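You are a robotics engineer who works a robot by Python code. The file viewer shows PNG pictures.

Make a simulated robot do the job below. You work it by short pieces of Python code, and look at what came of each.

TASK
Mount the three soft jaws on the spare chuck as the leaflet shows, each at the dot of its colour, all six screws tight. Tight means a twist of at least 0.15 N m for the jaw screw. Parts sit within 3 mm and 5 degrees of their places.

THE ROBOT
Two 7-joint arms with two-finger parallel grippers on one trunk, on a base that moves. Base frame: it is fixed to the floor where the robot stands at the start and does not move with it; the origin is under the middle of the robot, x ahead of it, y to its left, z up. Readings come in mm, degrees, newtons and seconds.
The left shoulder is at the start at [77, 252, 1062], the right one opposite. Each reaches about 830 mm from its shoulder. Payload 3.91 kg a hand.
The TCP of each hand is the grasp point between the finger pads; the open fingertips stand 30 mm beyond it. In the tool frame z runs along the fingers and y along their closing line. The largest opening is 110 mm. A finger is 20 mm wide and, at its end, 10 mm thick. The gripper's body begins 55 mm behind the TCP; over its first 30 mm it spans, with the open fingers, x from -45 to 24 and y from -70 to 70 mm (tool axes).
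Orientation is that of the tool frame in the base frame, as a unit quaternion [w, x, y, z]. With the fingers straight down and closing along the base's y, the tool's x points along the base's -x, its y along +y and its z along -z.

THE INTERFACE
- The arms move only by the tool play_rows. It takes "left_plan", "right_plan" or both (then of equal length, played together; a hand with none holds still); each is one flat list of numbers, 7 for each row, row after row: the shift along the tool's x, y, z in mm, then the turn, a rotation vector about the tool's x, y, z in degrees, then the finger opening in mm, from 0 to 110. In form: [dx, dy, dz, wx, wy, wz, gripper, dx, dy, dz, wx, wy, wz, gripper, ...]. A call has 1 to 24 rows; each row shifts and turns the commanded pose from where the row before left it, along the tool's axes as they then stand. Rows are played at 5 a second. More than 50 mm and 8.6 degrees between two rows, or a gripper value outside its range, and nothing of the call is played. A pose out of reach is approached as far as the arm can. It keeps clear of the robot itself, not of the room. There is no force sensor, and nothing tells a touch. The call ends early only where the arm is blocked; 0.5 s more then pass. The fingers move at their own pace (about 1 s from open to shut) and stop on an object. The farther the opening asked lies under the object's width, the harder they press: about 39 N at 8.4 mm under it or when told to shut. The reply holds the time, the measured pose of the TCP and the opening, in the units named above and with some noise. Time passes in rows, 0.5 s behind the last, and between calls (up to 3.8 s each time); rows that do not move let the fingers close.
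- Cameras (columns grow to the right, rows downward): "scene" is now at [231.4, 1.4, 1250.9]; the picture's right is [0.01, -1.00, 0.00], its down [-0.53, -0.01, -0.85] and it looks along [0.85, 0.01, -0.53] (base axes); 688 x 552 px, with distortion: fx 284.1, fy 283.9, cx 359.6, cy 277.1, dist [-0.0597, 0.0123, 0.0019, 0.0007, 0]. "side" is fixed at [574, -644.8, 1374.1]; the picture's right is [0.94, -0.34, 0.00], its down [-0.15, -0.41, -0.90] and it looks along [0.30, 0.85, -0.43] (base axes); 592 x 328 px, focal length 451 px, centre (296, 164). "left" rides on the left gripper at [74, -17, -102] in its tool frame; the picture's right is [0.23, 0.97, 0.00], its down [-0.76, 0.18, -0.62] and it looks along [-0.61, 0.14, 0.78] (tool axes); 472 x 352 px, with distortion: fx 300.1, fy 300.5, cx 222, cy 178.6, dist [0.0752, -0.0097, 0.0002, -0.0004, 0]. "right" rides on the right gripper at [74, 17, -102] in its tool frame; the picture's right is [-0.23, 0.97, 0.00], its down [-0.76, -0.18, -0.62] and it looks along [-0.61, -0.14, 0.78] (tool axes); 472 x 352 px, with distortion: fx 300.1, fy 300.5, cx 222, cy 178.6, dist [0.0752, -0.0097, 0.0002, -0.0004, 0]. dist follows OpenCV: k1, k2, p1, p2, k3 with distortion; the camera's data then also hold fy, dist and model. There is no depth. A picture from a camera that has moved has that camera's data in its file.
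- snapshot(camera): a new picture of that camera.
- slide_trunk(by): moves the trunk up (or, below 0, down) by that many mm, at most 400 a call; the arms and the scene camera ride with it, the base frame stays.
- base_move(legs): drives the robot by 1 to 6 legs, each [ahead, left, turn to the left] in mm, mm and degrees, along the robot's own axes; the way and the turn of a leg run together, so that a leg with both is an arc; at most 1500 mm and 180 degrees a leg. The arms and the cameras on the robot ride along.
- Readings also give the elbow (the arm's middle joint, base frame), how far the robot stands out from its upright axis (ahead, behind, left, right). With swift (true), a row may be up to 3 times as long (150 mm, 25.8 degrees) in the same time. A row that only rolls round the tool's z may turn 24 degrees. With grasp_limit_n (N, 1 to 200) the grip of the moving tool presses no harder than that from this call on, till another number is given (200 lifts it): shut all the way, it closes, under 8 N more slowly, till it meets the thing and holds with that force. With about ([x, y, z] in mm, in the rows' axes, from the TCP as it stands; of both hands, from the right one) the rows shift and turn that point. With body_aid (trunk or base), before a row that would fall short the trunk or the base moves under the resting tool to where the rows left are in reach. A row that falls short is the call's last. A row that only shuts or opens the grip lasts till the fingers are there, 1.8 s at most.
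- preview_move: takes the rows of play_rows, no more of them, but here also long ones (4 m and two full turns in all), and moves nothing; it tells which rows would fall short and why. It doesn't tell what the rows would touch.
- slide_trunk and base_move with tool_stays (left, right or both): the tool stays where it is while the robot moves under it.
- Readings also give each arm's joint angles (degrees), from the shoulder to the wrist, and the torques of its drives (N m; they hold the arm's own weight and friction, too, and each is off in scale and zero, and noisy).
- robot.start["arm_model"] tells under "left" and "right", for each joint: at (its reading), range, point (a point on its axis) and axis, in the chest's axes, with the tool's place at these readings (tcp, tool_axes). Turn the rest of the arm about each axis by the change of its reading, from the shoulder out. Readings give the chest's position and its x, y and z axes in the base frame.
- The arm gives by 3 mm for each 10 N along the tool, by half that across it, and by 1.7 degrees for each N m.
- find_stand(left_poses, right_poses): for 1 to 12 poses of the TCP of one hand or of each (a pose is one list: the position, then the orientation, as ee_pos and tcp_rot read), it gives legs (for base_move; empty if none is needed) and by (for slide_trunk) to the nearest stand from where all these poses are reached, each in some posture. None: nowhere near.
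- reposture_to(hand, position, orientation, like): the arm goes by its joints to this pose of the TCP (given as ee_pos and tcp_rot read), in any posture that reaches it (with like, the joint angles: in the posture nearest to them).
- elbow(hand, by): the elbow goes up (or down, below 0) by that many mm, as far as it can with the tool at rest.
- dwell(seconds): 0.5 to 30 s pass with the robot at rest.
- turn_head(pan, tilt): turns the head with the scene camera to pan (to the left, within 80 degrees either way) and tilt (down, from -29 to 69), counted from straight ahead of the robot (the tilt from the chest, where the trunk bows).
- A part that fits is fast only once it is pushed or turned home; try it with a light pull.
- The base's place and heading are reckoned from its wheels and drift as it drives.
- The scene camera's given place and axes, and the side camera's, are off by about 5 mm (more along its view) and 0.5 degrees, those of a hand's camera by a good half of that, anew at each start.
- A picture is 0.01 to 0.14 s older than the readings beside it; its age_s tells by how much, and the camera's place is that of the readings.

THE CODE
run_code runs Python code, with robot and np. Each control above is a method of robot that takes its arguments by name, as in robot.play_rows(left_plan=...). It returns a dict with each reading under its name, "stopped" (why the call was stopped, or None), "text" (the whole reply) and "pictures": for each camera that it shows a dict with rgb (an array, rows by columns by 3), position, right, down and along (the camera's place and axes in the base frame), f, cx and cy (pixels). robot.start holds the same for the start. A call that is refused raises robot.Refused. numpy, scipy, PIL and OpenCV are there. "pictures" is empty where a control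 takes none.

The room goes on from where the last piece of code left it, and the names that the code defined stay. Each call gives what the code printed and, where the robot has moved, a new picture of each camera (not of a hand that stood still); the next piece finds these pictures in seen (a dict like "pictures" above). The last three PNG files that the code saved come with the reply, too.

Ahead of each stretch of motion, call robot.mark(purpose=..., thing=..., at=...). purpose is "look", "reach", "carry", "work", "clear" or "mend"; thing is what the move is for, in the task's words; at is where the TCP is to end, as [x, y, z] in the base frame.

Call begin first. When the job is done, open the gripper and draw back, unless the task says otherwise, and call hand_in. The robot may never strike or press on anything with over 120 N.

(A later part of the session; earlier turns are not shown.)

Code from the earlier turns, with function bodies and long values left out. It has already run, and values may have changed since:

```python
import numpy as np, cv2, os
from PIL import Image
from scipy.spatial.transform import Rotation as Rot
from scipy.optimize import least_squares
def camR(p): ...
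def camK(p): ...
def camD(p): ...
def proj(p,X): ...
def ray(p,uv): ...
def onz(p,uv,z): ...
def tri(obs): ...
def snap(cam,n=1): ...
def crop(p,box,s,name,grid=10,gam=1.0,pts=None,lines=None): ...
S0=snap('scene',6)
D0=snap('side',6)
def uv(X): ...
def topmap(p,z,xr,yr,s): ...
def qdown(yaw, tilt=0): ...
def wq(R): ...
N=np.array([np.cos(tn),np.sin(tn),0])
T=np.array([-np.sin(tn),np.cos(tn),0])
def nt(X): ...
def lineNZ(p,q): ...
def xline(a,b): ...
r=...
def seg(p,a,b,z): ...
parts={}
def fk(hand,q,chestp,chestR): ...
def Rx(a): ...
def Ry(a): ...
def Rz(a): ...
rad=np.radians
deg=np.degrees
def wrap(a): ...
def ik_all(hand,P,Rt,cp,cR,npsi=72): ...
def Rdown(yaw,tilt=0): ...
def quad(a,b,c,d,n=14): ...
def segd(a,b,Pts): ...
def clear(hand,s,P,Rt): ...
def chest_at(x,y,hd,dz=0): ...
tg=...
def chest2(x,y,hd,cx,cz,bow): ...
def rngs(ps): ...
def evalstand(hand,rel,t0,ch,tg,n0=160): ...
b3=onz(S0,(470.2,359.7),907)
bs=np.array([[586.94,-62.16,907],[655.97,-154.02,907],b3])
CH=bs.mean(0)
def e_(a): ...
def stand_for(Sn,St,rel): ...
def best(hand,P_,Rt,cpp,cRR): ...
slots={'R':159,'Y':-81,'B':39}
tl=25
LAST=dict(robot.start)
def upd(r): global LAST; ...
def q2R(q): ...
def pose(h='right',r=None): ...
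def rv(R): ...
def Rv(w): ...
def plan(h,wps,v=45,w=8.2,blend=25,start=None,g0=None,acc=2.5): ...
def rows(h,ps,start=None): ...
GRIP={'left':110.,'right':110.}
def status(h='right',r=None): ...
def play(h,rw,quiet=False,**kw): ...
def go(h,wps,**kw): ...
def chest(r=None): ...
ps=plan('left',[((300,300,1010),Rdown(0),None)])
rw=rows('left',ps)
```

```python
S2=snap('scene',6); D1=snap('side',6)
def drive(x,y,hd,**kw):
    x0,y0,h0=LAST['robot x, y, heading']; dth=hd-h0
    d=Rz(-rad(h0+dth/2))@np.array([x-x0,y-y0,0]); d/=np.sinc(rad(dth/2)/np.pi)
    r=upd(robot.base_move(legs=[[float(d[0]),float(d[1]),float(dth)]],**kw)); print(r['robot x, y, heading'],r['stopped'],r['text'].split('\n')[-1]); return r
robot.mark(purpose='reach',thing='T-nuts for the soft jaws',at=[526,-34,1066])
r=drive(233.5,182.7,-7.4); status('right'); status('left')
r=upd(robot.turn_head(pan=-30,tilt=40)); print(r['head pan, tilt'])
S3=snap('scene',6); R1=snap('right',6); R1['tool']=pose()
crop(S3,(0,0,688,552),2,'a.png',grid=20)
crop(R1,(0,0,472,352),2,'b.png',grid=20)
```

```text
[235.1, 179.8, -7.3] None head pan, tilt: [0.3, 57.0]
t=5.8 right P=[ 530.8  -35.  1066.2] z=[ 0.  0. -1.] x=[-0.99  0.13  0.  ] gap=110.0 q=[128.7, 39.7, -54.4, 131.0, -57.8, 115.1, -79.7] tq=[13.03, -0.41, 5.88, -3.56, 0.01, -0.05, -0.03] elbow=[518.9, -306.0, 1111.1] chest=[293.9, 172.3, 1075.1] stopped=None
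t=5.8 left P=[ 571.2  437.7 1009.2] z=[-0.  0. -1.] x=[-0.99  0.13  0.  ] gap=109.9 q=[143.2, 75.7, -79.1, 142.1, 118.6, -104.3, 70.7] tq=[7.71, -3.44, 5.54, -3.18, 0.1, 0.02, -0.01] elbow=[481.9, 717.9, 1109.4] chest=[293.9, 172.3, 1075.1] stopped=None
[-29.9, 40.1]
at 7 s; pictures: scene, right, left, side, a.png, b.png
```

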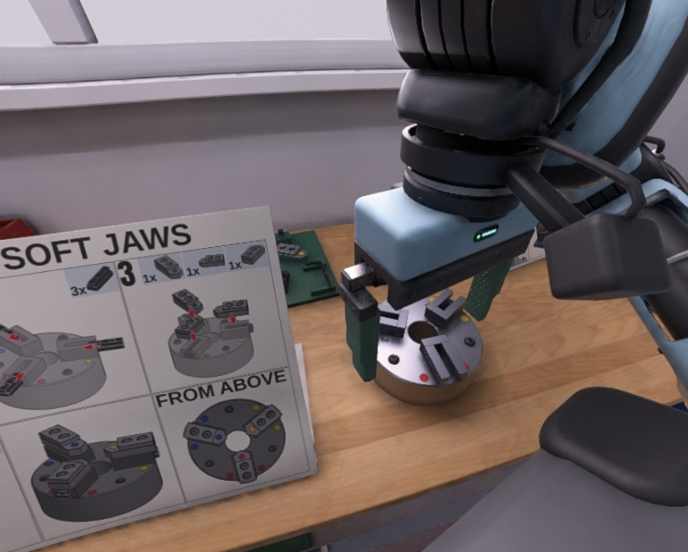

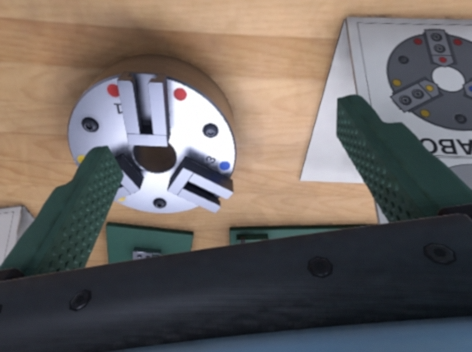

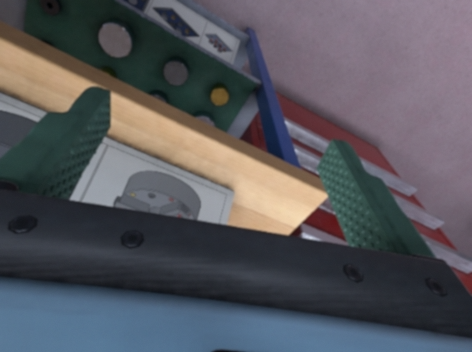

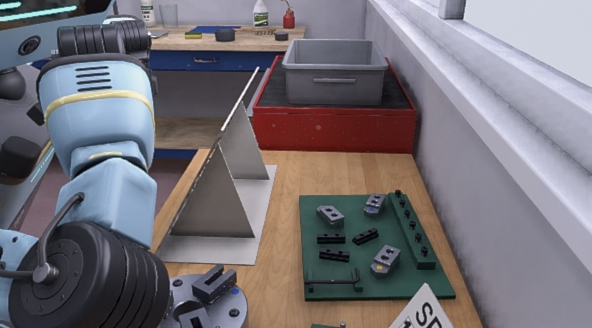

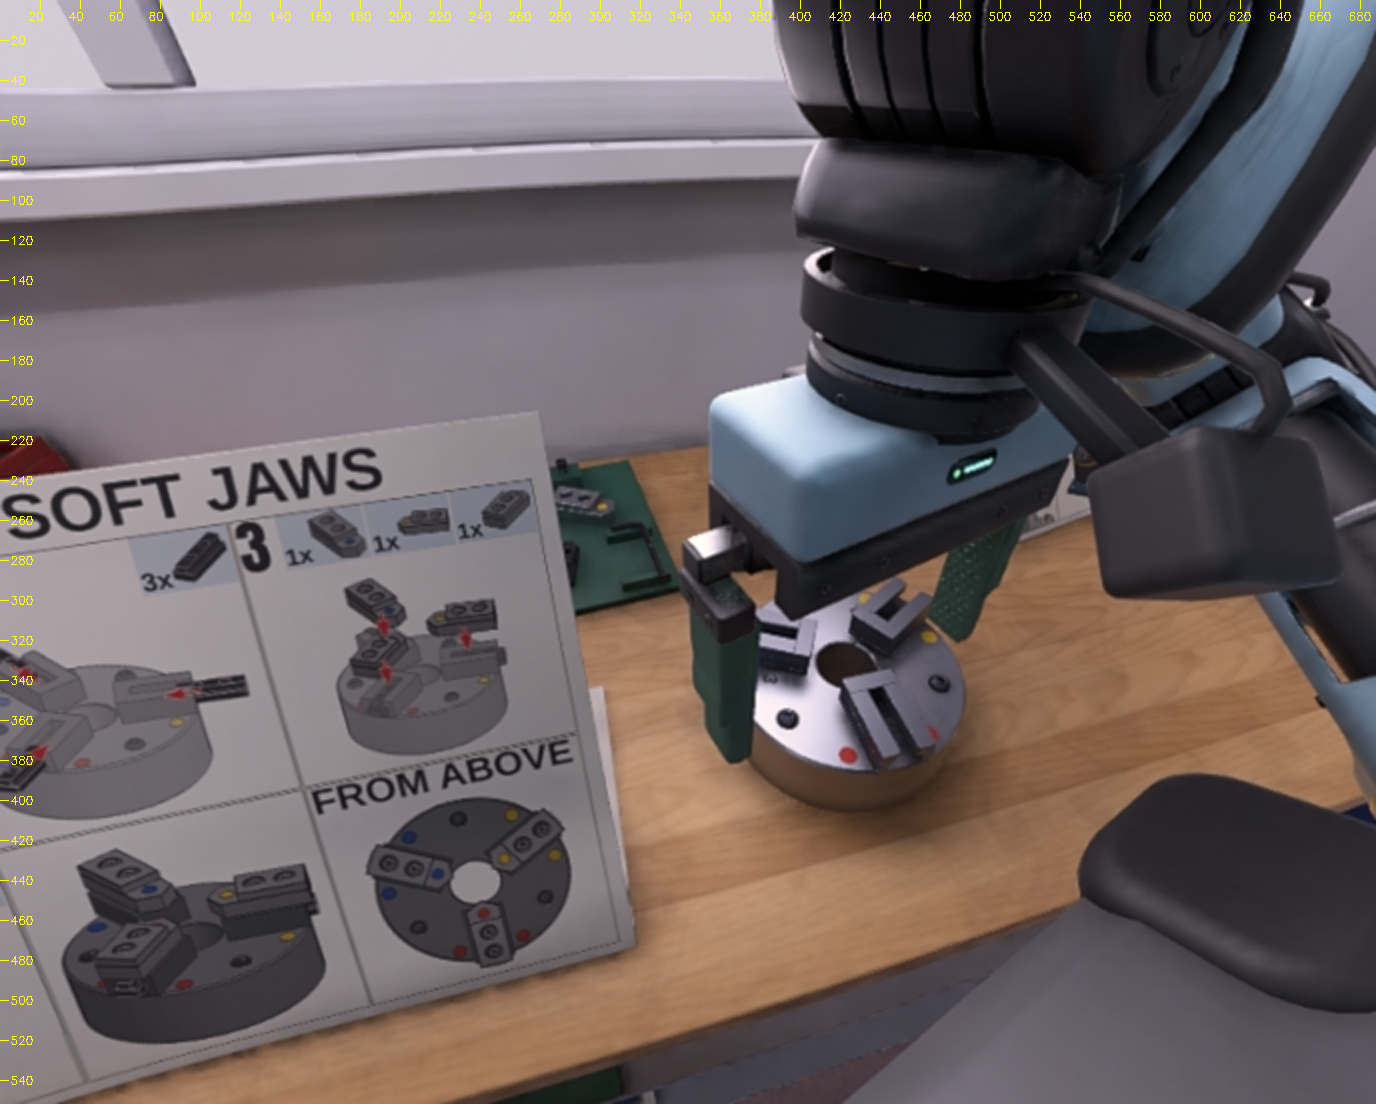

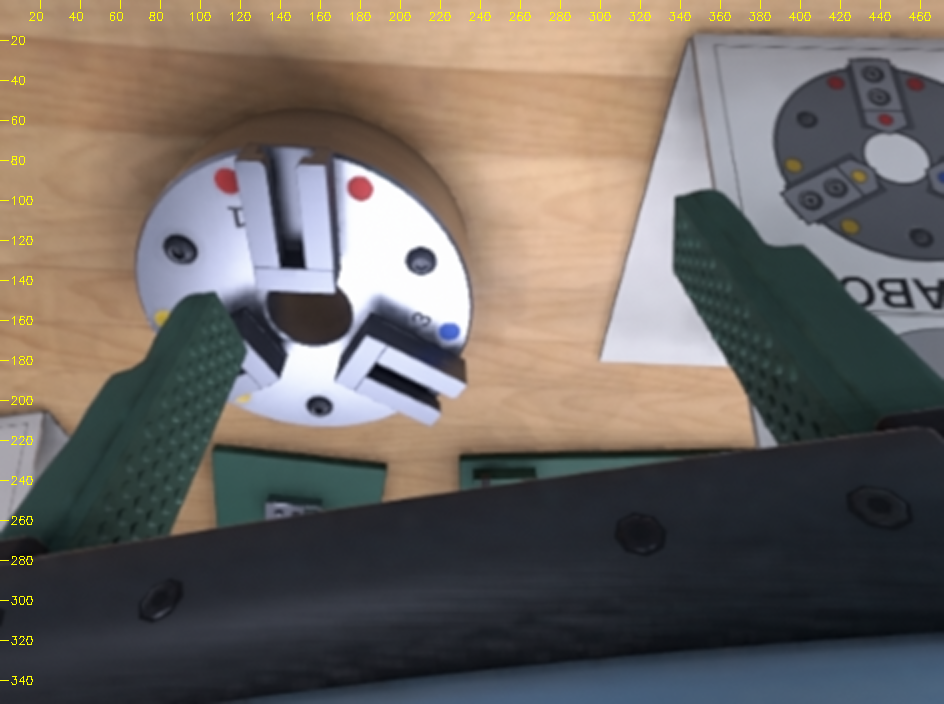

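```python
crop(S3,(20,415,175,530),7,'a.png',grid=0,gam=0.6)
crop(S3,(175,390,300,495),8,'b.png',grid=0,gam=0.6)
crop(R1,(60,55,245,220),6,'c.png',grid=10,gam=0.8)
```

```text
at 7 s; pictures: a.png, b.png, c.png
```

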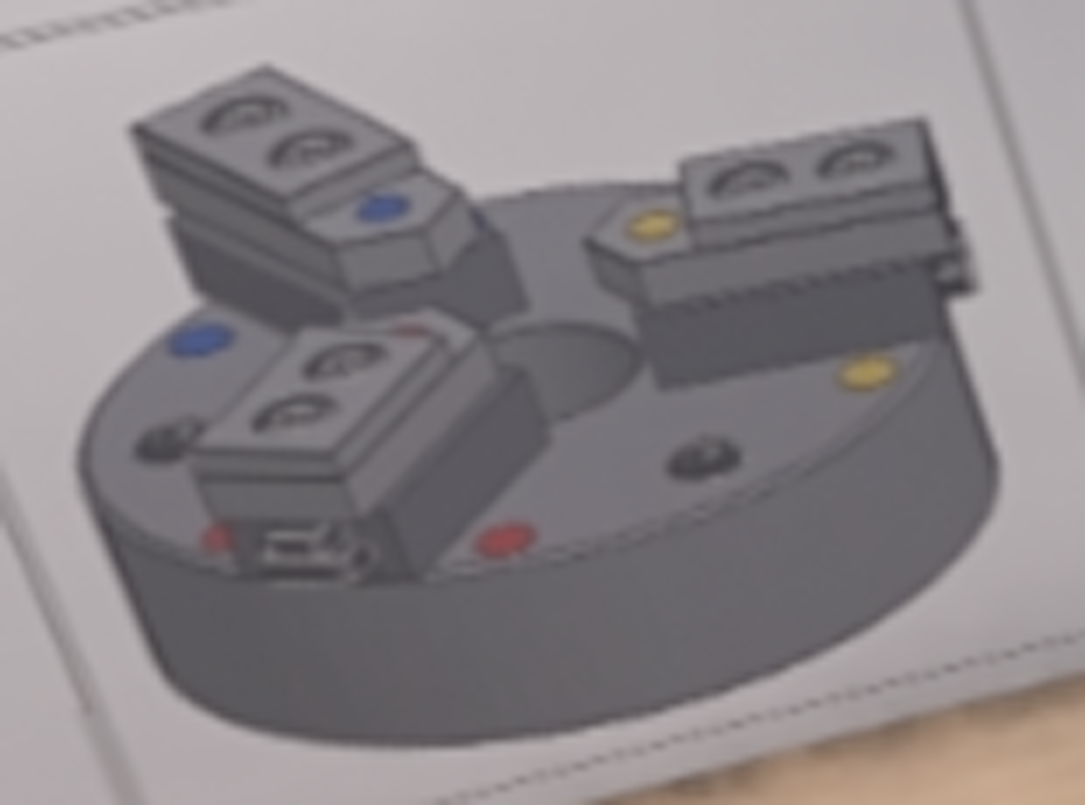

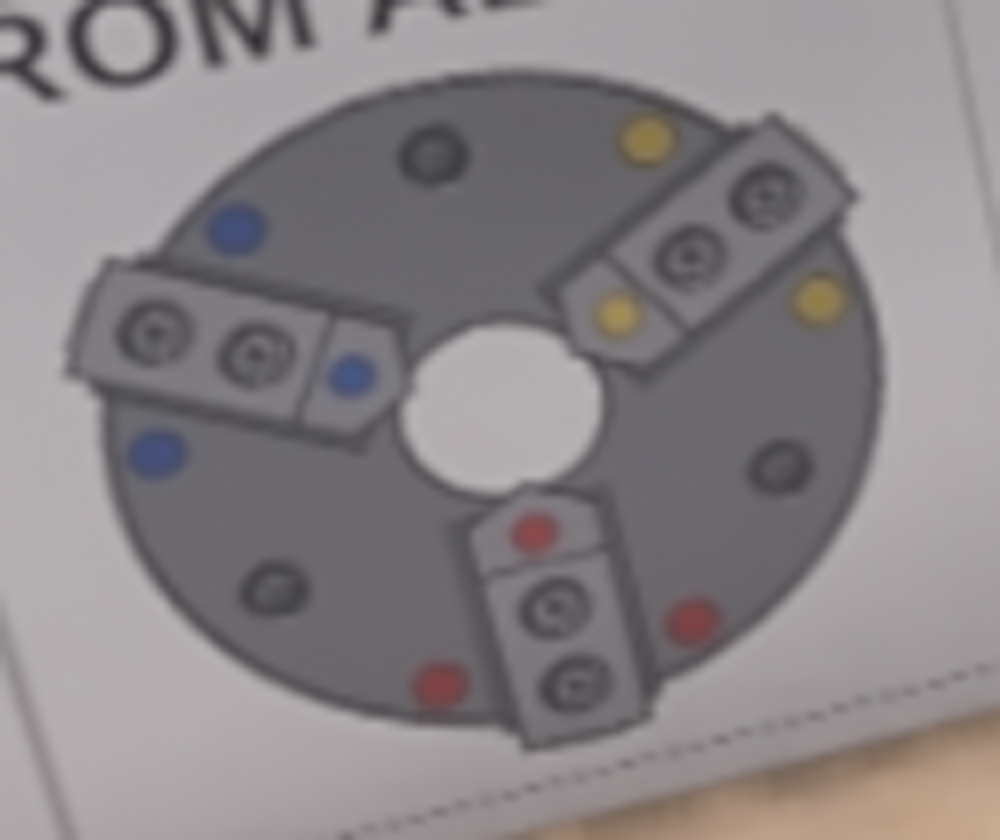

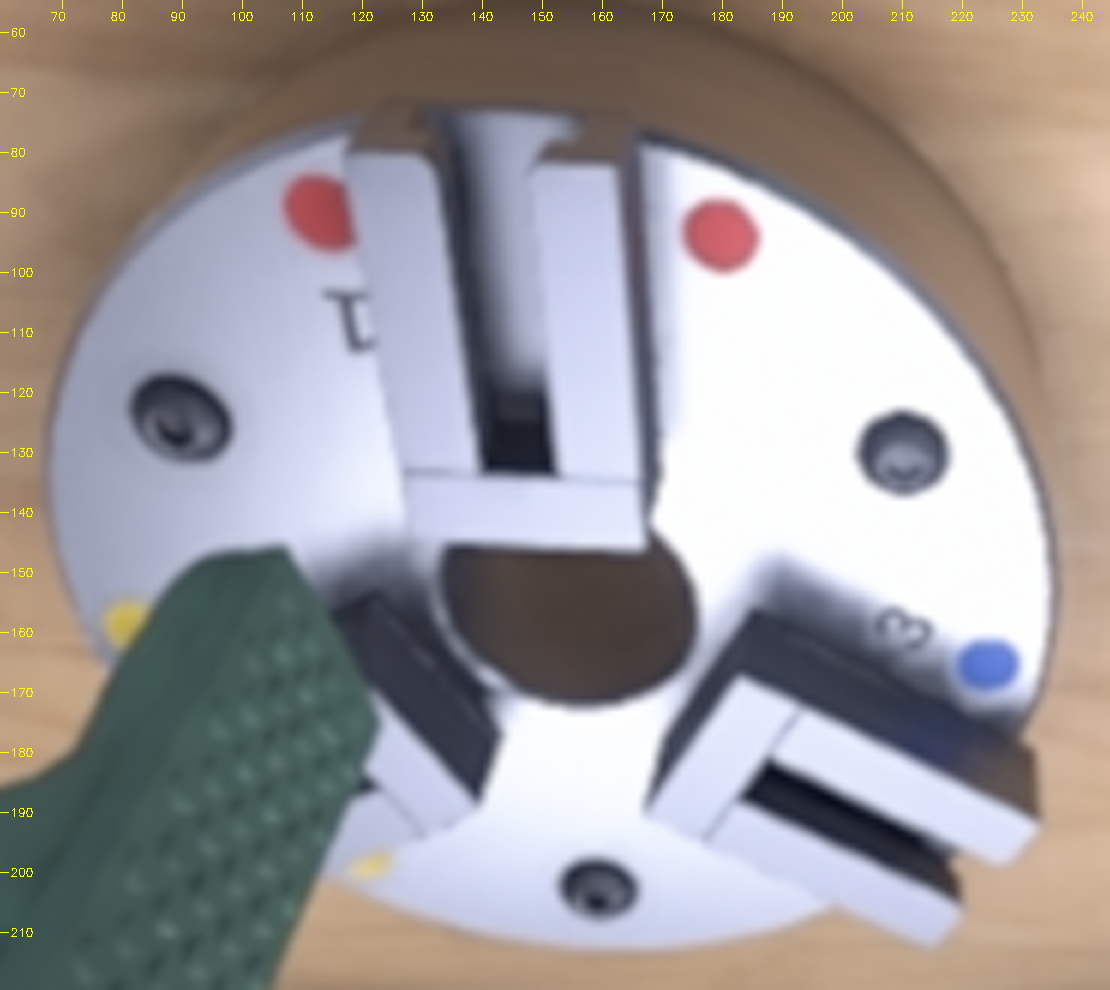

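```python
crop(S3,(0,260,140,415),7,'a.png',grid=0,gam=0.7)
crop(S3,(135,235,275,385),7,'b.png',grid=0,gam=0.7)
crop(S3,(370,280,490,410),8,'c.png',grid=10,gam=0.7)
```

```text
at 7 s; pictures: a.png, b.png, c.png
```

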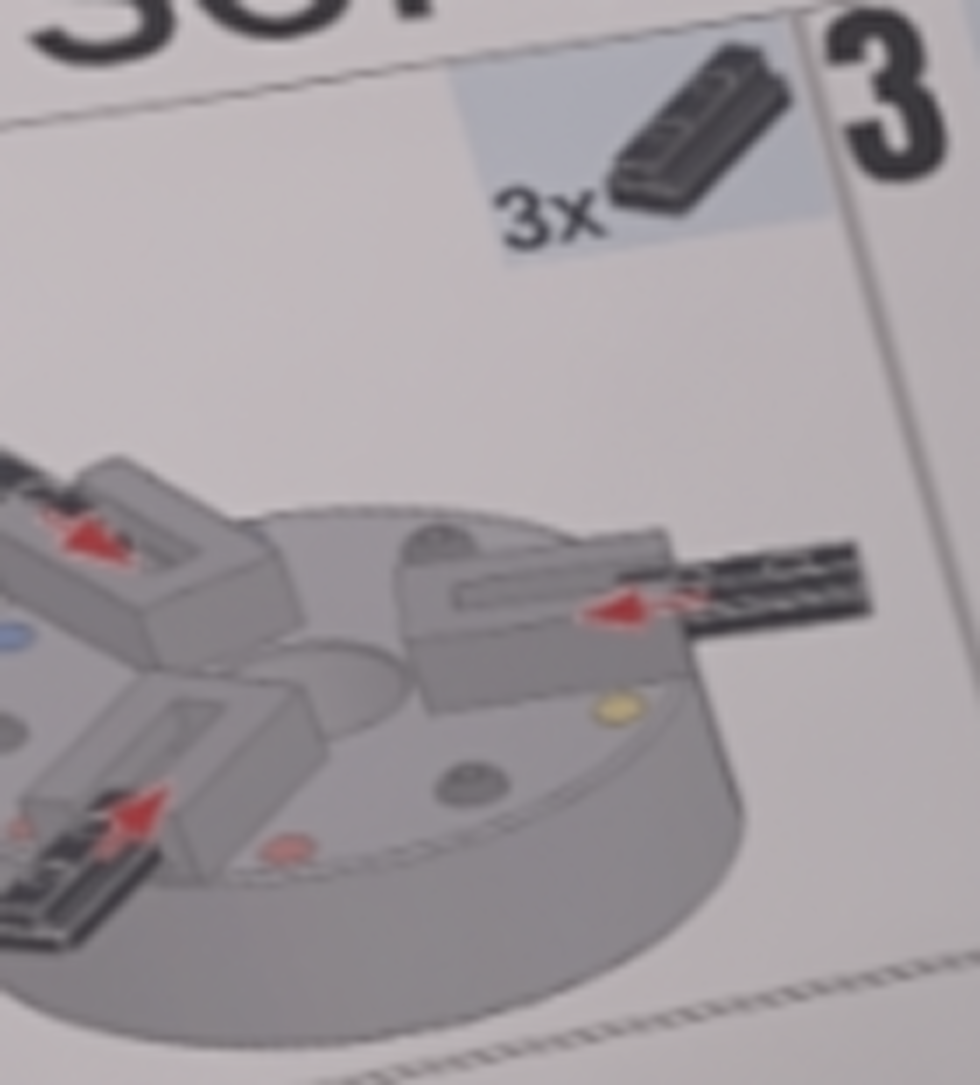

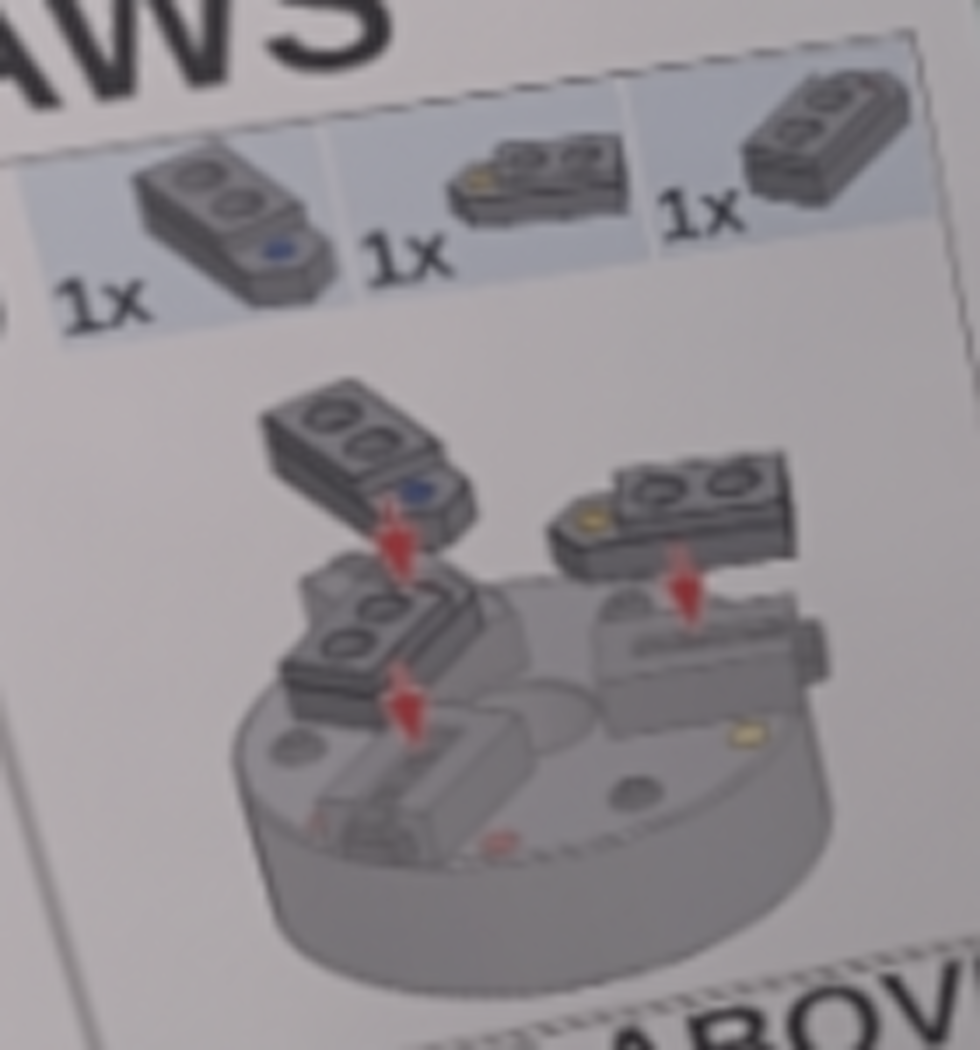

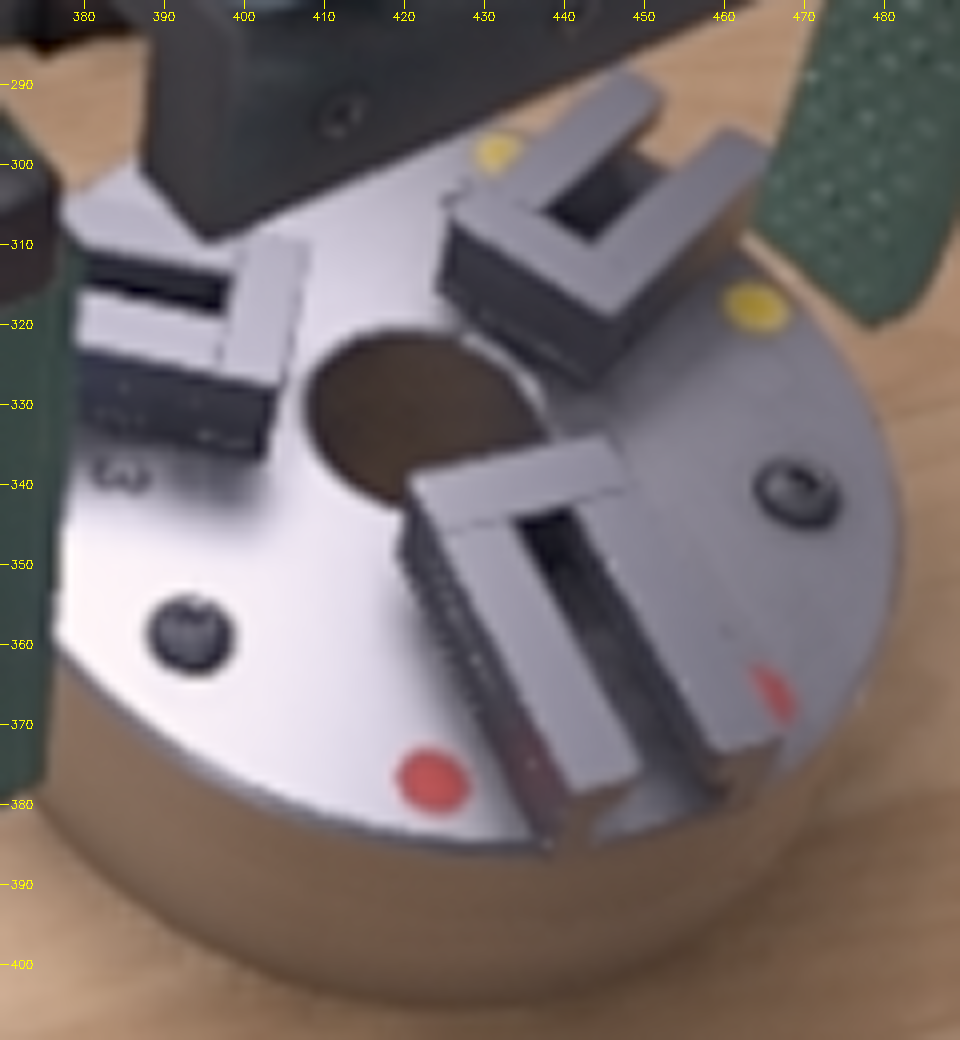

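```python
for i in range(3):
    r=robot.snapshot(camera='right'); p=r['pictures']['right']; print(r.keys(),p['position'],p['right'].tolist(),p['along'].tolist())
PICS={}
def hshot(name,h='right',n=5):
    p=snap(h,n); p['tool']=pose(h); p['gap']=LAST[h+'_finger_gap']; p['base']=tuple(LAST['robot x, y, heading']); p['hand']=h; PICS[name]=p; return p
R1['gap']=110; R1['hand']='right'; R1['base']=tuple(LAST['robot x, y, heading']); PICS['c1']=R1
robot.mark(purpose='reach',thing='T-nut for the red jaw',at=[898,22,886])
go('right',[((590,-125,990),Rdown(-10),110)])
p=hshot('c2'); crop(p,(0,0,472,352),2,'a.png',grid=20)
```

```text
dict_keys(['stopped', 'text', 'taken', 'pictures']) [ 461.6   -8.2 1169.3] [0.3522, 0.9359, -0.0005] [0.5839, -0.2202, -0.7814]
dict_keys(['stopped', 'text', 'taken', 'pictures']) [ 461.6   -8.2 1169.3] [0.3522, 0.9359, -0.0005] [0.5839, -0.2202, -0.7814]
dict_keys(['stopped', 'text', 'taken', 'pictures']) [ 461.6   -8.2 1169.3] [0.3522, 0.9359, -0.0005] [0.5839, -0.2202, -0.7814]
t=8.9 right P=[ 591.  -124.   989.1] z=[ 0.  0. -1.] x=[-0.99  0.17 -0.  ] gap=110.0 q=[128.7, 59.7, -73.1, 127.9, -73.5, 105.2, -106.6] tq=[12.16, -0.32, 7.47, -1.71, -0.04, -0.08, -0.09] elbow=[431.8, -373.6, 1092.1] chest=[295.5, 171.6, 1070.7] stopped=None
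at 9 s; pictures: scene, right, side, a.png
```

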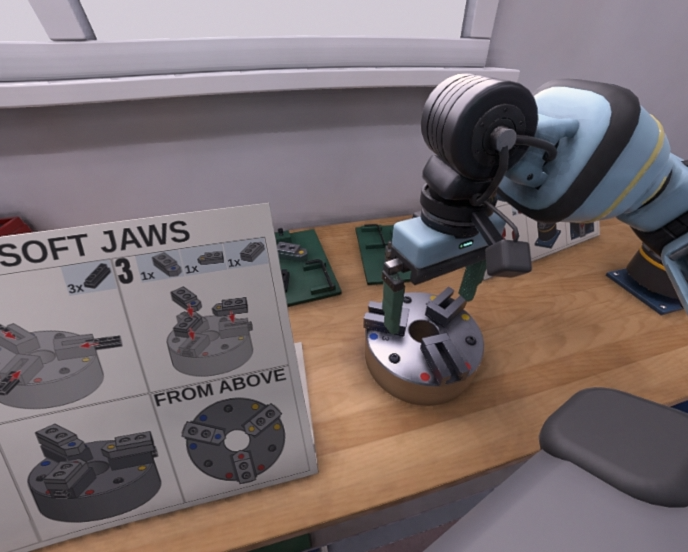

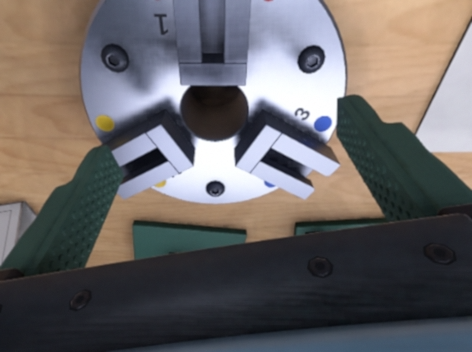

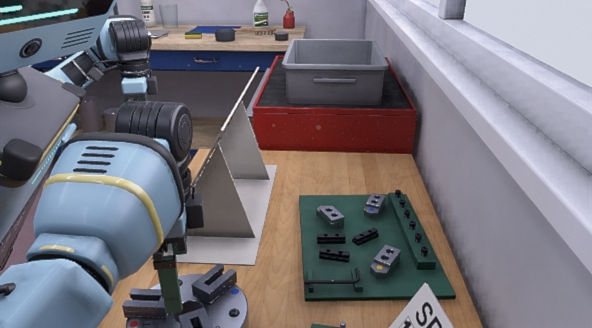

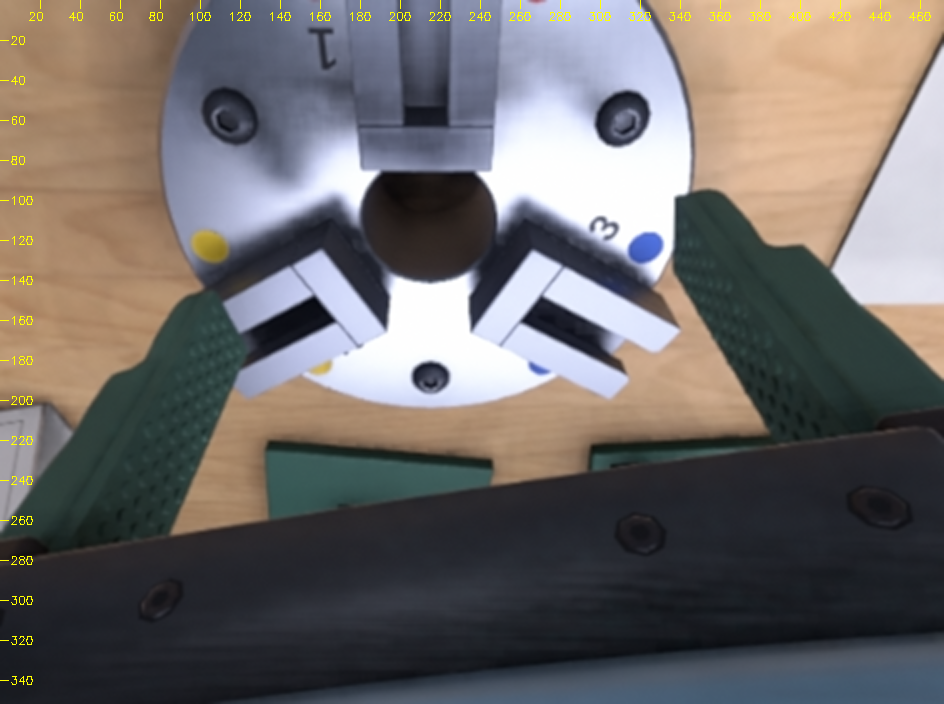

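```python
from scipy.ndimage import map_coordinates, gaussian_filter
def corr(p,he):
    q={k:v for k,v in p.items()}
    Rc=camR(p).T; u,s,vt=np.linalg.svd(Rc); Rc=u@vt
    q['position']=p['position']+Rc@he[:3]; Rn=Rc@Rv(he[3:6]); q['right'],q['down'],q['along']=Rn.T
    return q
def gmask(p):
    im=gaussian_filter(p['f32'],(1,1,0)); H,W=im.shape[:2]; vv,uu=np.mgrid[:H,:W]
    if p.get('hand')=='right': m=vv>(279-uu*0.143-4)
    elif p.get('hand')=='left': m=vv>(190+uu*0.147-4)
    else: m=np.zeros((H,W),bool)
    g=(im[...,1]>im[...,0]*1.12)&(im[...,1]>im[...,2]*1.02)
    return m,cv2.dilate(g.astype(np.uint8),np.ones((7,7)))>0
def occl(Pts,cam,boxes,eps=0.35):
    vis=np.ones(len(Pts),bool)
    for (Rb,tb,lo,hi) in boxes:
        o=(Pts-tb)@Rb; d=(cam-tb)@Rb-o
        with np.errstate(divide='ignore',invalid='ignore'):
            t1=(np.array(lo)+eps-o)/d; t2=(np.array(hi)-eps-o)/d
        a=np.minimum(t1,t2).max(1); b=np.maximum(t1,t2).min(1)
        vis&=~((a<b)&(b>0)&(a<1))
    return vis
def segpts(a,b,n,m=0.12):
    a,b=np.array(a,float),np.array(b,float); s=np.linspace(m,1-m,n)[:,None]; d=(b-a)/np.linalg.norm(b-a)
    return np.c_[a+(b-a)*s,np.tile(d,(n,1))]
def circ(c,r,n):
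    a=np.linspace(0,2*np.pi,n,endpoint=False); return np.c_[c[0]+r*np.cos(a),c[1]+r*np.sin(a),np.full(n,c[2]),-np.sin(a),np.cos(a),0*a]
def xf(E,R,t): return np.c_[E[:,:3]@R.T+t,E[:,3:]@R.T]
def measure(p,E,boxes,rng_=3.,thr=4,mask=None,gam=1.0):
    X=E[:,:3]; q=proj(p,X); tq=proj(p,X+E[:,3:]*0.5)-q; L=np.linalg.norm(tq,axis=1); tq/=L[:,None]; nq=np.c_[-tq[:,1],tq[:,0]]
    H,W=p['rgb'].shape[:2]
    ok=(q[:,0]>4)&(q[:,0]<W-5)&(q[:,1]>4)&(q[:,1]<H-5)&occl(X,p['position'],boxes)&(((X-p['position'])@p['along'])>20)
    if mask is not None: ok&=~mask[np.clip(q[:,1].round().astype(int),0,H-1),np.clip(q[:,0].round().astype(int),0,W-1)]
    s=np.arange(-rng_-1,rng_+1.01,0.25); im=255*(p['f32']/255)**gam
    pr=0
    for o in (-1,0,1):
        S_=q[:,None]+s[None,:,None]*nq[:,None]+o*tq[:,None]
        pr=pr+np.stack([map_coordinates(im[...,c],[S_[...,1],S_[...,0]],order=1,mode='nearest') for c in range(3)],-1)/3
    g=np.linalg.norm(pr[:,8:]-pr[:,:-8],axis=2)/np.sqrt(3)/2; sc=s[4:-4]
    k=(g*np.exp(-0.5*(sc/(rng_*1.0))**2)).argmax(1); off=np.zeros(len(X)); gm=g[np.arange(len(X)),k]
    for i in np.where(ok)[0]:
        j=k[i]
        while 0<j<len(sc)-1 and max(g[i,j-1],g[i,j+1])>g[i,j]: j+=1 if g[i,j+1]>g[i,j-1] else -1
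        if j<=0 or j>=len(sc)-1: ok[i]=False; continue
        a,b=max(0,j-3),min(len(sc),j+4); c=np.polyfit(sc[a:b],g[i,a:b],2)
        off[i]=np.clip(-c[1]/2/c[0],sc[j]-.4,sc[j]+.4) if c[0]<0 else sc[j]
    ok&=gm>thr
    return ok,q+off[:,None]*nq,nq,gm
CG=dict(Rt=84.,Rb=22.5,rin=22.,rout=84.,hw=18.,h=20.,nw=6.,rend=34.,dr=73.,dy=28.,dR=5.,br=66.3,bR=7.)
def chuck_model(c,G,extra=()):
    Es=[circ((0,0,0),G['Rt'],90),circ((0,0,0),G['Rb'],24)]; boxes=[]
    t=np.array(c[:3]); Rc=Rz(rad(c[3]))
    for k in range(3):
        R=Rz(rad(120*k)); h=G['h']; L=[]
        for s in(-1,1):
            L+=[segpts((G['rin'],s*G['hw'],h),(G['rout'],s*G['hw'],h),12),segpts((G['rend'],s*G['nw'],h),(G['rout']-5,s*G['nw'],h),10),segpts((G['rout'],s*(G['nw']+2),h),(G['rout'],s*G['hw'],h),3,.25),circ((G['dr'],s*G['dy'],0),G['dR'],12)]
            boxes.append((Rc@R,t,(G['rin'],min(s*G['nw'],s*G['hw']),0),(G['rout'],max(s*G['nw'],s*G['hw']),h)))
        L+=[segpts((G['rin'],-G['hw'],h),(G['rin'],G['hw'],h),8),segpts((G['rend'],-G['nw'],h),(G['rend'],G['nw'],h),3,.3),circ((G['br']*.5,G['br']*.866,0),G['bR'],12)]
        boxes.append((Rc@R,t,(G['rin'],-G['hw'],0),(G['rend'],G['hw'],h)))
        Es+=[xf(e,R,0) for e in L]
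    return xf(np.concatenate(Es),Rc,t),boxes
def show(p,E,boxes,box,s,name,gam=0.8,meas=None):
    q=proj(p,E[occl(E[:,:3],p['position'],boxes),:3]); c=crop(p,box,s,name,gam=gam,grid=10 if s>3 else 20)
    for a in q: cv2.circle(c,(int((a[0]-box[0]+.5)*s),int((a[1]-box[1]+.5)*s)),1,(255,0,255),-1)
    if meas is not None:
        for a in meas: cv2.circle(c,(int((a[0]-box[0]+.5)*s),int((a[1]-box[1]+.5)*s)),1,(0,255,0),-1)
    Image.fromarray(c).save(name)
c1,c2=PICS['c1'],PICS['c2']
for k,(a,b) in {'bRY':((90,124.3),(115,58)),'bRB':((210.2,130),(311.5,59)),'bBY':((159.4,202.6),(215.3,188.5)),'blue':((224.3,165.3),(323,123.3)),'Bin1':((183,167),(265.5,124)),'Bin2':((167,189.5),(235,165)),'Bout':((233,192.5),(340,165)),'Rin1':((128,145.3),(180.5,84.5)),'Rin2':((167.5,146.3),(246,85.5))}.items():
    print(k,*tri([(c1,a),(c2,b)]))
```

```text
bRY [ 546.94 -170.41  917.69] [array([0.5, 0.2]), array([-0.8, -0.3])]
bRB [591.36 -69.39 915.53] [array([-0.2, -0.3]), array([0.3, 0.4])]
bBY [ 654.68 -156.59  920.32] [array([-0.1, -0.4]), array([0.2, 0.6])]
blue [634.56 -71.07 915.94] [array([-0.2, -0.5]), array([0.3, 0.8])]
Bin1 [ 609.06 -104.26  935.57] [array([-0.2, -0.5]), array([0.4, 0.8])]
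Bin2 [ 628.56 -131.09  936.75] [array([-0.1, -0.3]), array([0.2, 0.5])]
Bout [656.4 -69.7 935.6] [array([-0.2, -0.8]), array([0.4, 1.2])]
Rin1 [ 566.8  -136.86  942.01] [array([-0.2, -0.2]), array([0.4, 0.3])]
Rin2 [ 582.21 -106.77  937.27] [array([-0.2, -0.2]), array([0.3, 0.4])]
at 9 s; pictures: none, as the robot has not moved
```

```python
S4=snap('scene',6); S4['base']=tuple(LAST['robot x, y, heading'])
def pnp(p,obj,img):
    obj=np.array(obj,float); img=np.array(img,float)
    f=lambda x:(proj(corr(p,x),obj)-img).ravel()
    s=least_squares(lambda x:np.r_[f(x),x*[.01,.01,.01,.05,.05,.05]],np.zeros(6)); return s.x,np.abs(f(s.x)).max()
CG=dict(Rt=79.5,Rb=21.5,rin=22.,rout=80.,hw=17.,h=20.,nw=5.5,rend=32.,dr=69.,dy=26.,dR=4.6,br=63.8,bR=6.5)
c0=np.array([597.7,-132,916,156.5])
def cw(c,k,x): return Rz(rad(c[3]+120*k))@np.array(x,float)+c[:3]
def bolt(c,k,G=CG): return cw(c,k,(G['br']*.5,G['br']*.866,0))
views={'c1':c1,'c2':c2,'S0':S0,'S4':S4,'D0':D0}
init={}
g=CG
init['c1']=pnp(c1,[bolt(c0,0),bolt(c0,2),bolt(c0,1),cw(c0,2,(g['rin'],g['hw'],20)),cw(c0,2,(g['rin'],-g['hw'],20)),cw(c0,2,(g['rout'],g['hw'],20))],[(90,124.3),(210.2,130),(159.4,202.6),(183,167),(167,189.5),(233,192.5)])
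init['c2']=pnp(c2,[bolt(c0,0),bolt(c0,2),bolt(c0,1),cw(c0,2,(g['rin'],g['hw'],20)),cw(c0,2,(g['rin'],-g['hw'],20)),cw(c0,2,(g['rout'],g['hw'],20))],[(115,58),(311.5,59),(215.3,188.5),(265.5,124),(235,165),(340,165)])
init['S0']=pnp(S0,[bolt(c0,0),bolt(c0,2),bolt(c0,1),cw(c0,0,(g['rout'],g['hw'],20)),cw(c0,2,(g['rin'],g['hw'],20))],[(470.2,359.7),(399.9,339.1),(444,313.4),(440.8,367.5),(420.5,322.7)])
print(init)
E,B=chuck_model(c0,CG)
show(corr(c2,init['c2'][0]),E,B,(70,0,360,215),4,'a.png')
show(corr(c1,init['c1'][0]),E,B,(60,55,245,220),6,'b.png')
crop(S4,(355,280,495,410),8,'c.png',gam=0.7)
```

```text
{'c1': (array([-8.25, -5.93,  4.75, -0.73,  1.18,  0.37]), np.float64(2.370113640203243)), 'c2': (array([-6.17, -2.37,  1.2 , -0.11,  1.47,  0.86]), np.float64(2.9052250849840107)), 'S0': (array([  7.9 , -10.93,  26.71,  -0.85,   0.62,   0.59]), np.float64(1.0576818167617716))}
at 9 s; pictures: a.png, b.png, c.png
```

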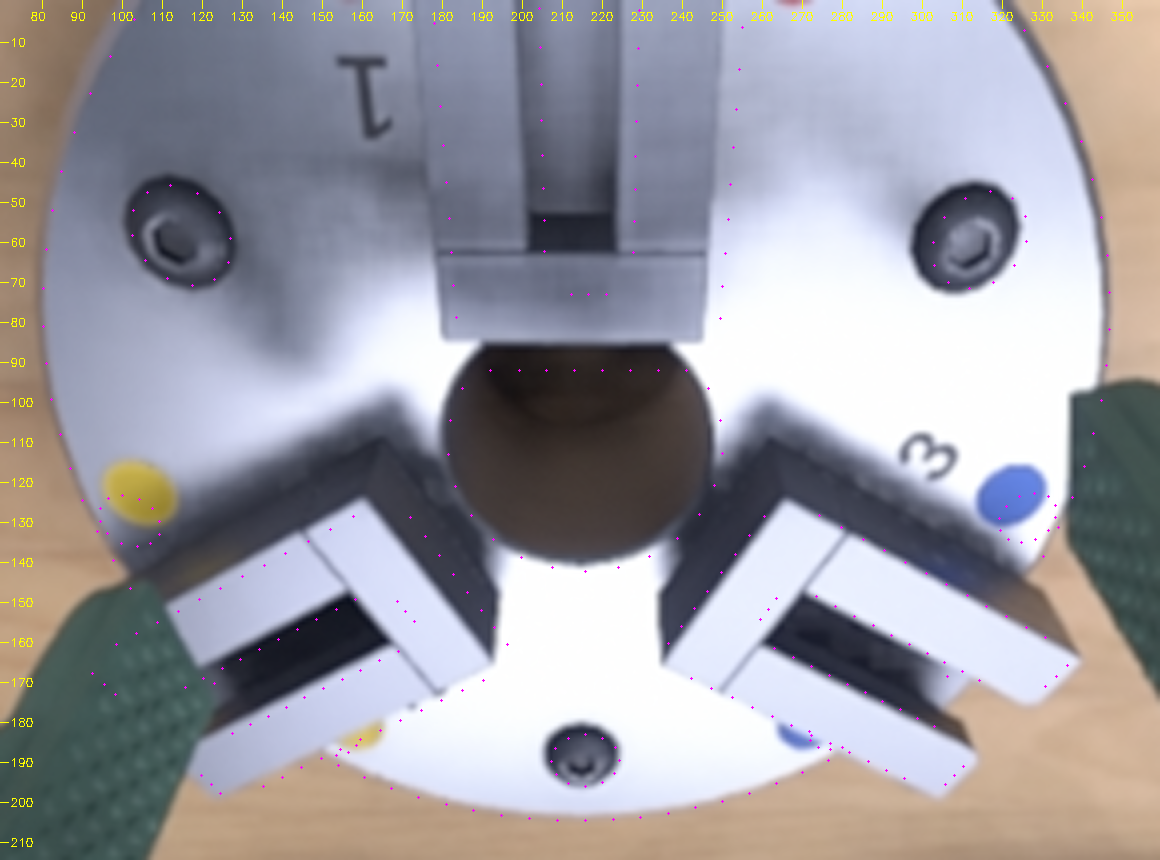

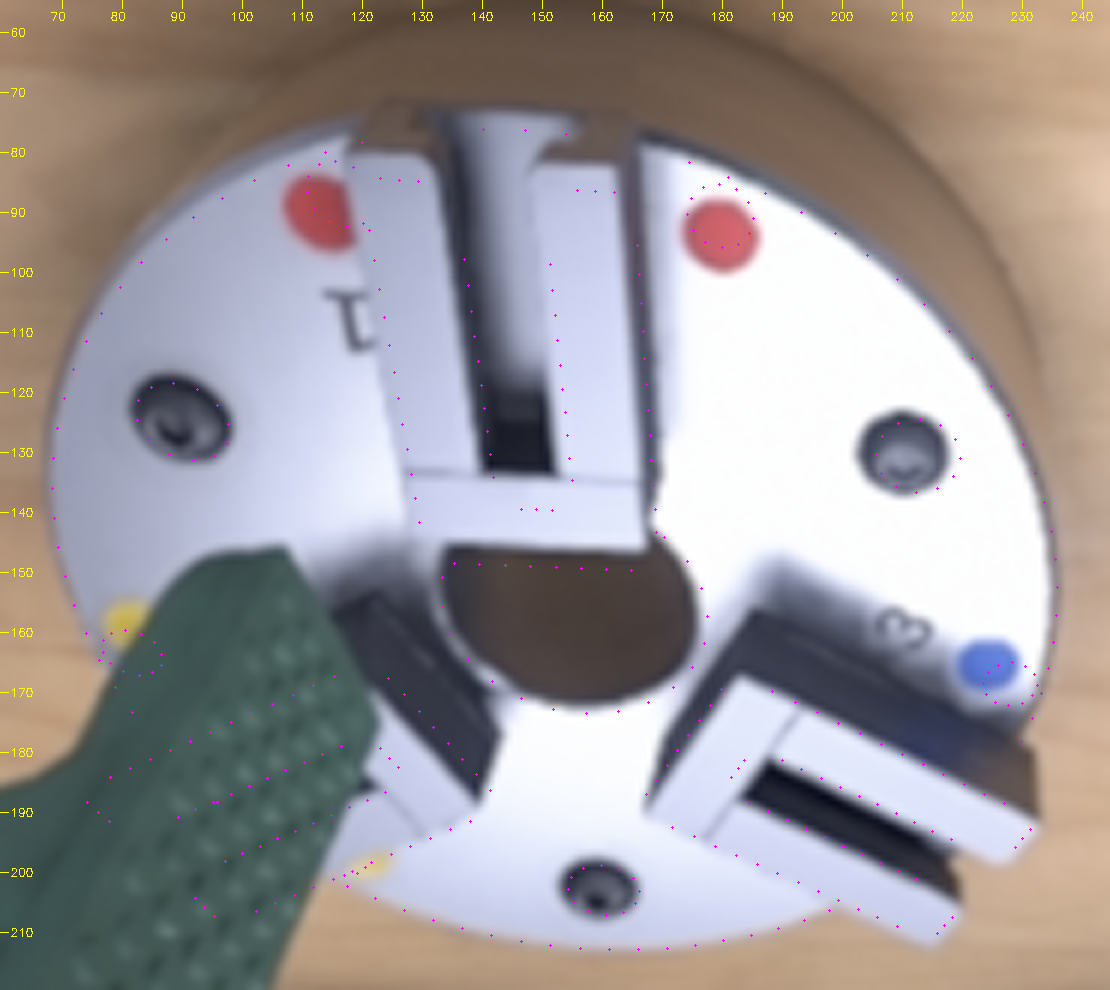

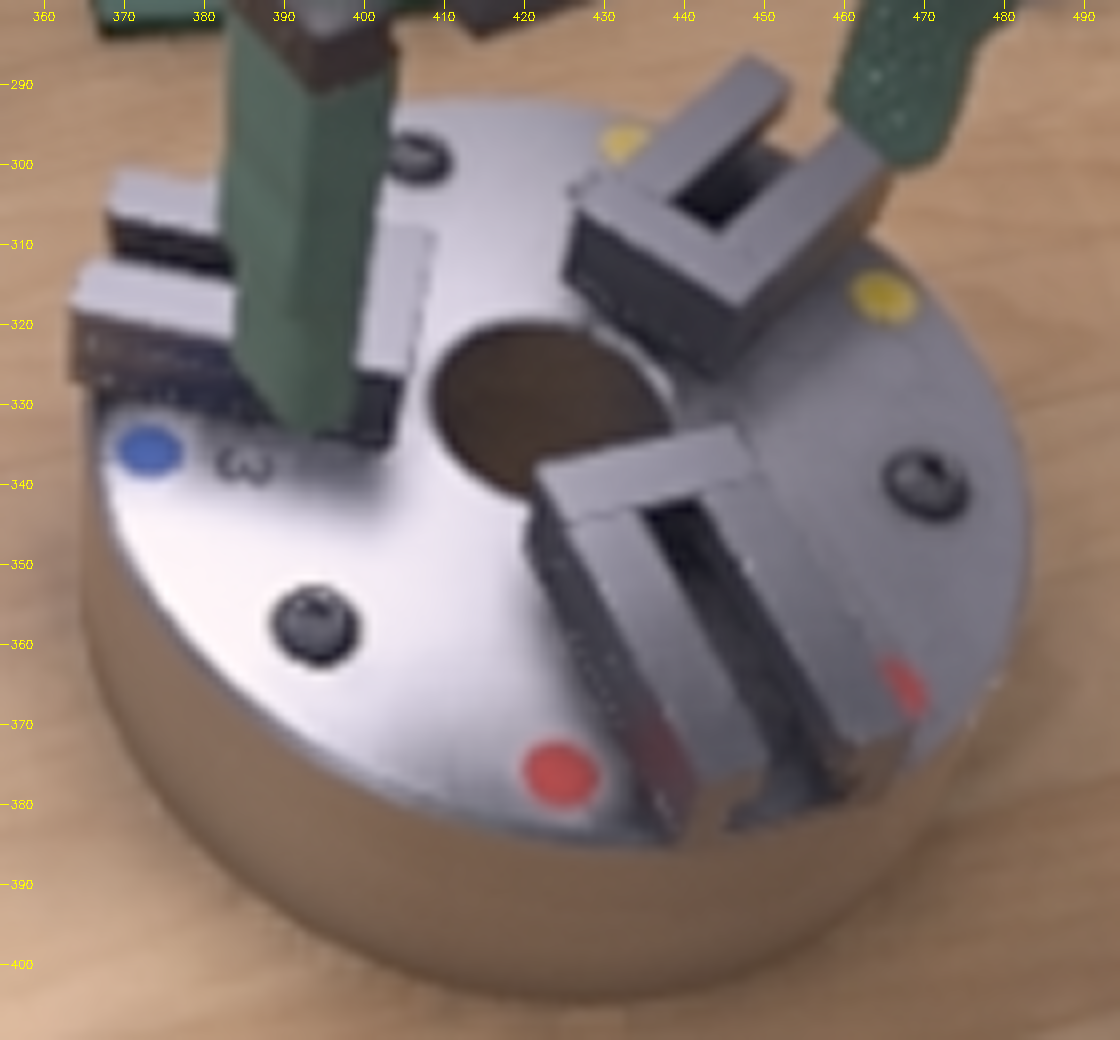

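```python
def feat(c,G,n):
    t,k=n[0],n[1]; s=n[2] if len(n)>2 else 1
    return {'b':lambda:bolt(c,k,G),'d':lambda:cw(c,k,(G['dr'],s*G['dy'],0)),'i':lambda:cw(c,k,(G['rin'],s*G['hw'],G['h'])),'o':lambda:cw(c,k,(G['rout'],s*G['hw'],G['h'])),'e':lambda:cw(c,k,(G['rend'],s*G['nw'],G['h']))}[t]()
# k: 0 red, 1 yellow, 2 blue; side +1 = counter-clockwise
OB={'c1':{('b',0):(90,124.3),('b',2):(210.2,130),('b',1):(159.4,202.6),('i',2,1):(183,167),('i',2,-1):(167,189.5),('o',2,1):(233,192.5),('d',0,-1):(179.8,94),('d',2,1):(224.3,165.3),('i',0,1):(128,145.3),('i',0,-1):(167.5,146.3),('o',0,1):(117,79.7),('o',0,-1):(162.7,82),('e',0,1):(139.5,133.5),('e',0,-1):(152.5,134)},
'c2':{('b',0):(115,58),('b',2):(311.5,59),('b',1):(215.3,188.5),('i',2,1):(265.5,124),('i',2,-1):(235,165),('o',2,1):(340,165),('o',2,-1):(306,199),('d',2,1):(323,123.3),('d',1,-1):(104.7,122.7),('i',0,1):(180.5,84.5),('i',0,-1):(245.5,85),('i',1,-1):(160.5,124),('i',1,1):(193.5,165),('e',0,1):(202,63),('e',0,-1):(224,63)},
'S0':{('b',0):(470.2,359.7),('b',2):(399.9,339.1),('b',1):(444,313.4),('o',0,1):(440.8,367.5),('i',2,1):(420.5,322.7),('i',2,-1):(434.2,315),('d',0,1):(448.4,371.1),('d',0,-1):(410.6,359.3),('d',2,1):(397.8,321.6),('d',1,-1):(482.8,344.8),('i',1,-1):(458.7,333)},
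'S4':{('b',0):(470.3,340.2),('b',2):(394,357.7),('d',0,-1):(424.6,376.2),('d',2,1):(373.2,335.8),('d',1,-1):(465,316.6),('i',0,-1):(421.3,337.7),('i',0,1):(446,332.5),('i',1,-1):(446.7,318),('o',2,1):(363,317.3)},
'D0':{('b',2):(177.3,282.5),('b',1):(233.8,312.3),('d',0,1):(133.5,323.5),('d',2,-1):(234.3,291),('o',0,1):(122.2,305.8),('i',0,1):(165,307.8),('i',2,-1):(209,293.5),('i',2,1):(191.5,285)}}
GK=['rin','rout','hw','h','nw','rend','dr','dy']; VK=list(OB)
def f(x):
    G=dict(CG,**dict(zip(GK,x[:len(GK)]))); out=[]
    for i,v in enumerate(VK):
        he=x[len(GK)+6*i:len(GK)+6*i+6]; pc=corr(views[v],he)
        out+=[(proj(pc,[feat(c0,G,n) for n in OB[v]])-np.array(list(OB[v].values()))).ravel(),he*[.005,.005,.005,.05,.05,.05]]
    return np.concatenate(out)
s=least_squares(f,np.r_[[CG[k] for k in GK],np.zeros(6*len(VK))]); CG.update(dict(zip(GK,map(float,s.x[:len(GK)])))); print(CG,np.abs(s.fun).max())
VH={v:s.x[len(GK)+6*i:len(GK)+6*i+6] for i,v in enumerate(VK)}
for v in views:
    a,b=gmask(views[v]); views[v]['mask']=a|b
GK2=['Rb','rin','rout','hw','h','nw','rend','dr','dy','dR','br','bR']; CG['Rt']=80.
for rg in (2.5,1.5,1.5):
    E,B=chuck_model(c0,CG); M={v:measure(corr(views[v],VH[v]),E,B,rg,mask=views[v]['mask']) for v in VK}
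    for v in VK: M[v][0][:90]=False
    def f(x):
        G=dict(CG,**dict(zip(GK2,x[:len(GK2)]))); E,_=chuck_model(c0,G); out=[[(G['br']-63.8)*100]]
        for i,v in enumerate(VK):
            he=x[len(GK2)+6*i:len(GK2)+6*i+6]; ok,m,nq,gm=M[v]
            out+=[((proj(corr(views[v],he),E[ok,:3])-m[ok])*nq[ok]).sum(1),he*[.005,.005,.005,.05,.05,.05]]
        return np.concatenate(out)
    s=least_squares(f,np.r_[[CG[k] for k in GK2],np.concatenate([VH[v] for v in VK])],loss='soft_l1',f_scale=0.2)
    CG.update(dict(zip(GK2,map(float,s.x[:len(GK2)])))); VH={v:s.x[len(GK2)+6*i:len(GK2)+6*i+6] for i,v in enumerate(VK)}
    print({k:round(v,2) for k,v in CG.items()},np.median(np.abs(s.fun)))
print(VH)
E,B=chuck_model(c0,CG)
show(corr(c2,VH['c2']),E,B,(70,0,360,215),4,'a.png')
show(corr(c1,VH['c1']),E,B,(60,55,245,220),6,'b.png')
```

```text
{'Rt': 79.5, 'Rb': 21.5, 'rin': 25.174746761431404, 'rout': 83.21633296146348, 'hw': 17.04717814339542, 'h': 20.182525886516355, 'nw': 5.561987609642907, 'rend': 36.471260618745035, 'dr': 65.7052394512601, 'dy': 28.07405463625692, 'dR': 4.6, 'br': 63.8, 'bR': 6.5} 0.9637973243370652
{'Rt': 80.0, 'Rb': 21.58, 'rin': 25.08, 'rout': 83.07, 'hw': 17.43, 'h': 20.79, 'nw': 5.65, 'rend': 36.73, 'dr': 65.71, 'dy': 28.08, 'dR': 5.41, 'br': 63.8, 'bR': 7.48} 0.1405340279058505
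{'Rt': 80.0, 'Rb': 21.64, 'rin': 25.1, 'rout': 83.06, 'hw': 17.42, 'h': 20.8, 'nw': 5.66, 'rend': 36.73, 'dr': 65.69, 'dy': 28.06, 'dR': 5.43, 'br': 63.8, 'bR': 7.49} 0.13290179593817464
{'Rt': 80.0, 'Rb': 21.64, 'rin': 25.11, 'rout': 83.06, 'hw': 17.42, 'h': 20.79, 'nw': 5.66, 'rend': 36.73, 'dr': 65.69, 'dy': 28.06, 'dR': 5.43, 'br': 63.8, 'bR': 7.48} 0.13381495455675785
{'c1': array([-1.06,  0.4 ,  2.17,  0.32,  0.21,  0.25]), 'c2': array([ 0.51,  0.18, -1.42,  0.2 , -0.02,  0.29]), 'S0': array([ 3.84, -4.74, 21.68,  0.04,  0.85,  0.24]), 'S4': array([ 3.94, -4.94, 15.2 , -0.05,  0.73,  0.38]), 'D0': array([ 0.04,  0.71, 18.98,  0.01, -0.06,  0.24])}
at 9 s; pictures: a.png, b.png
```

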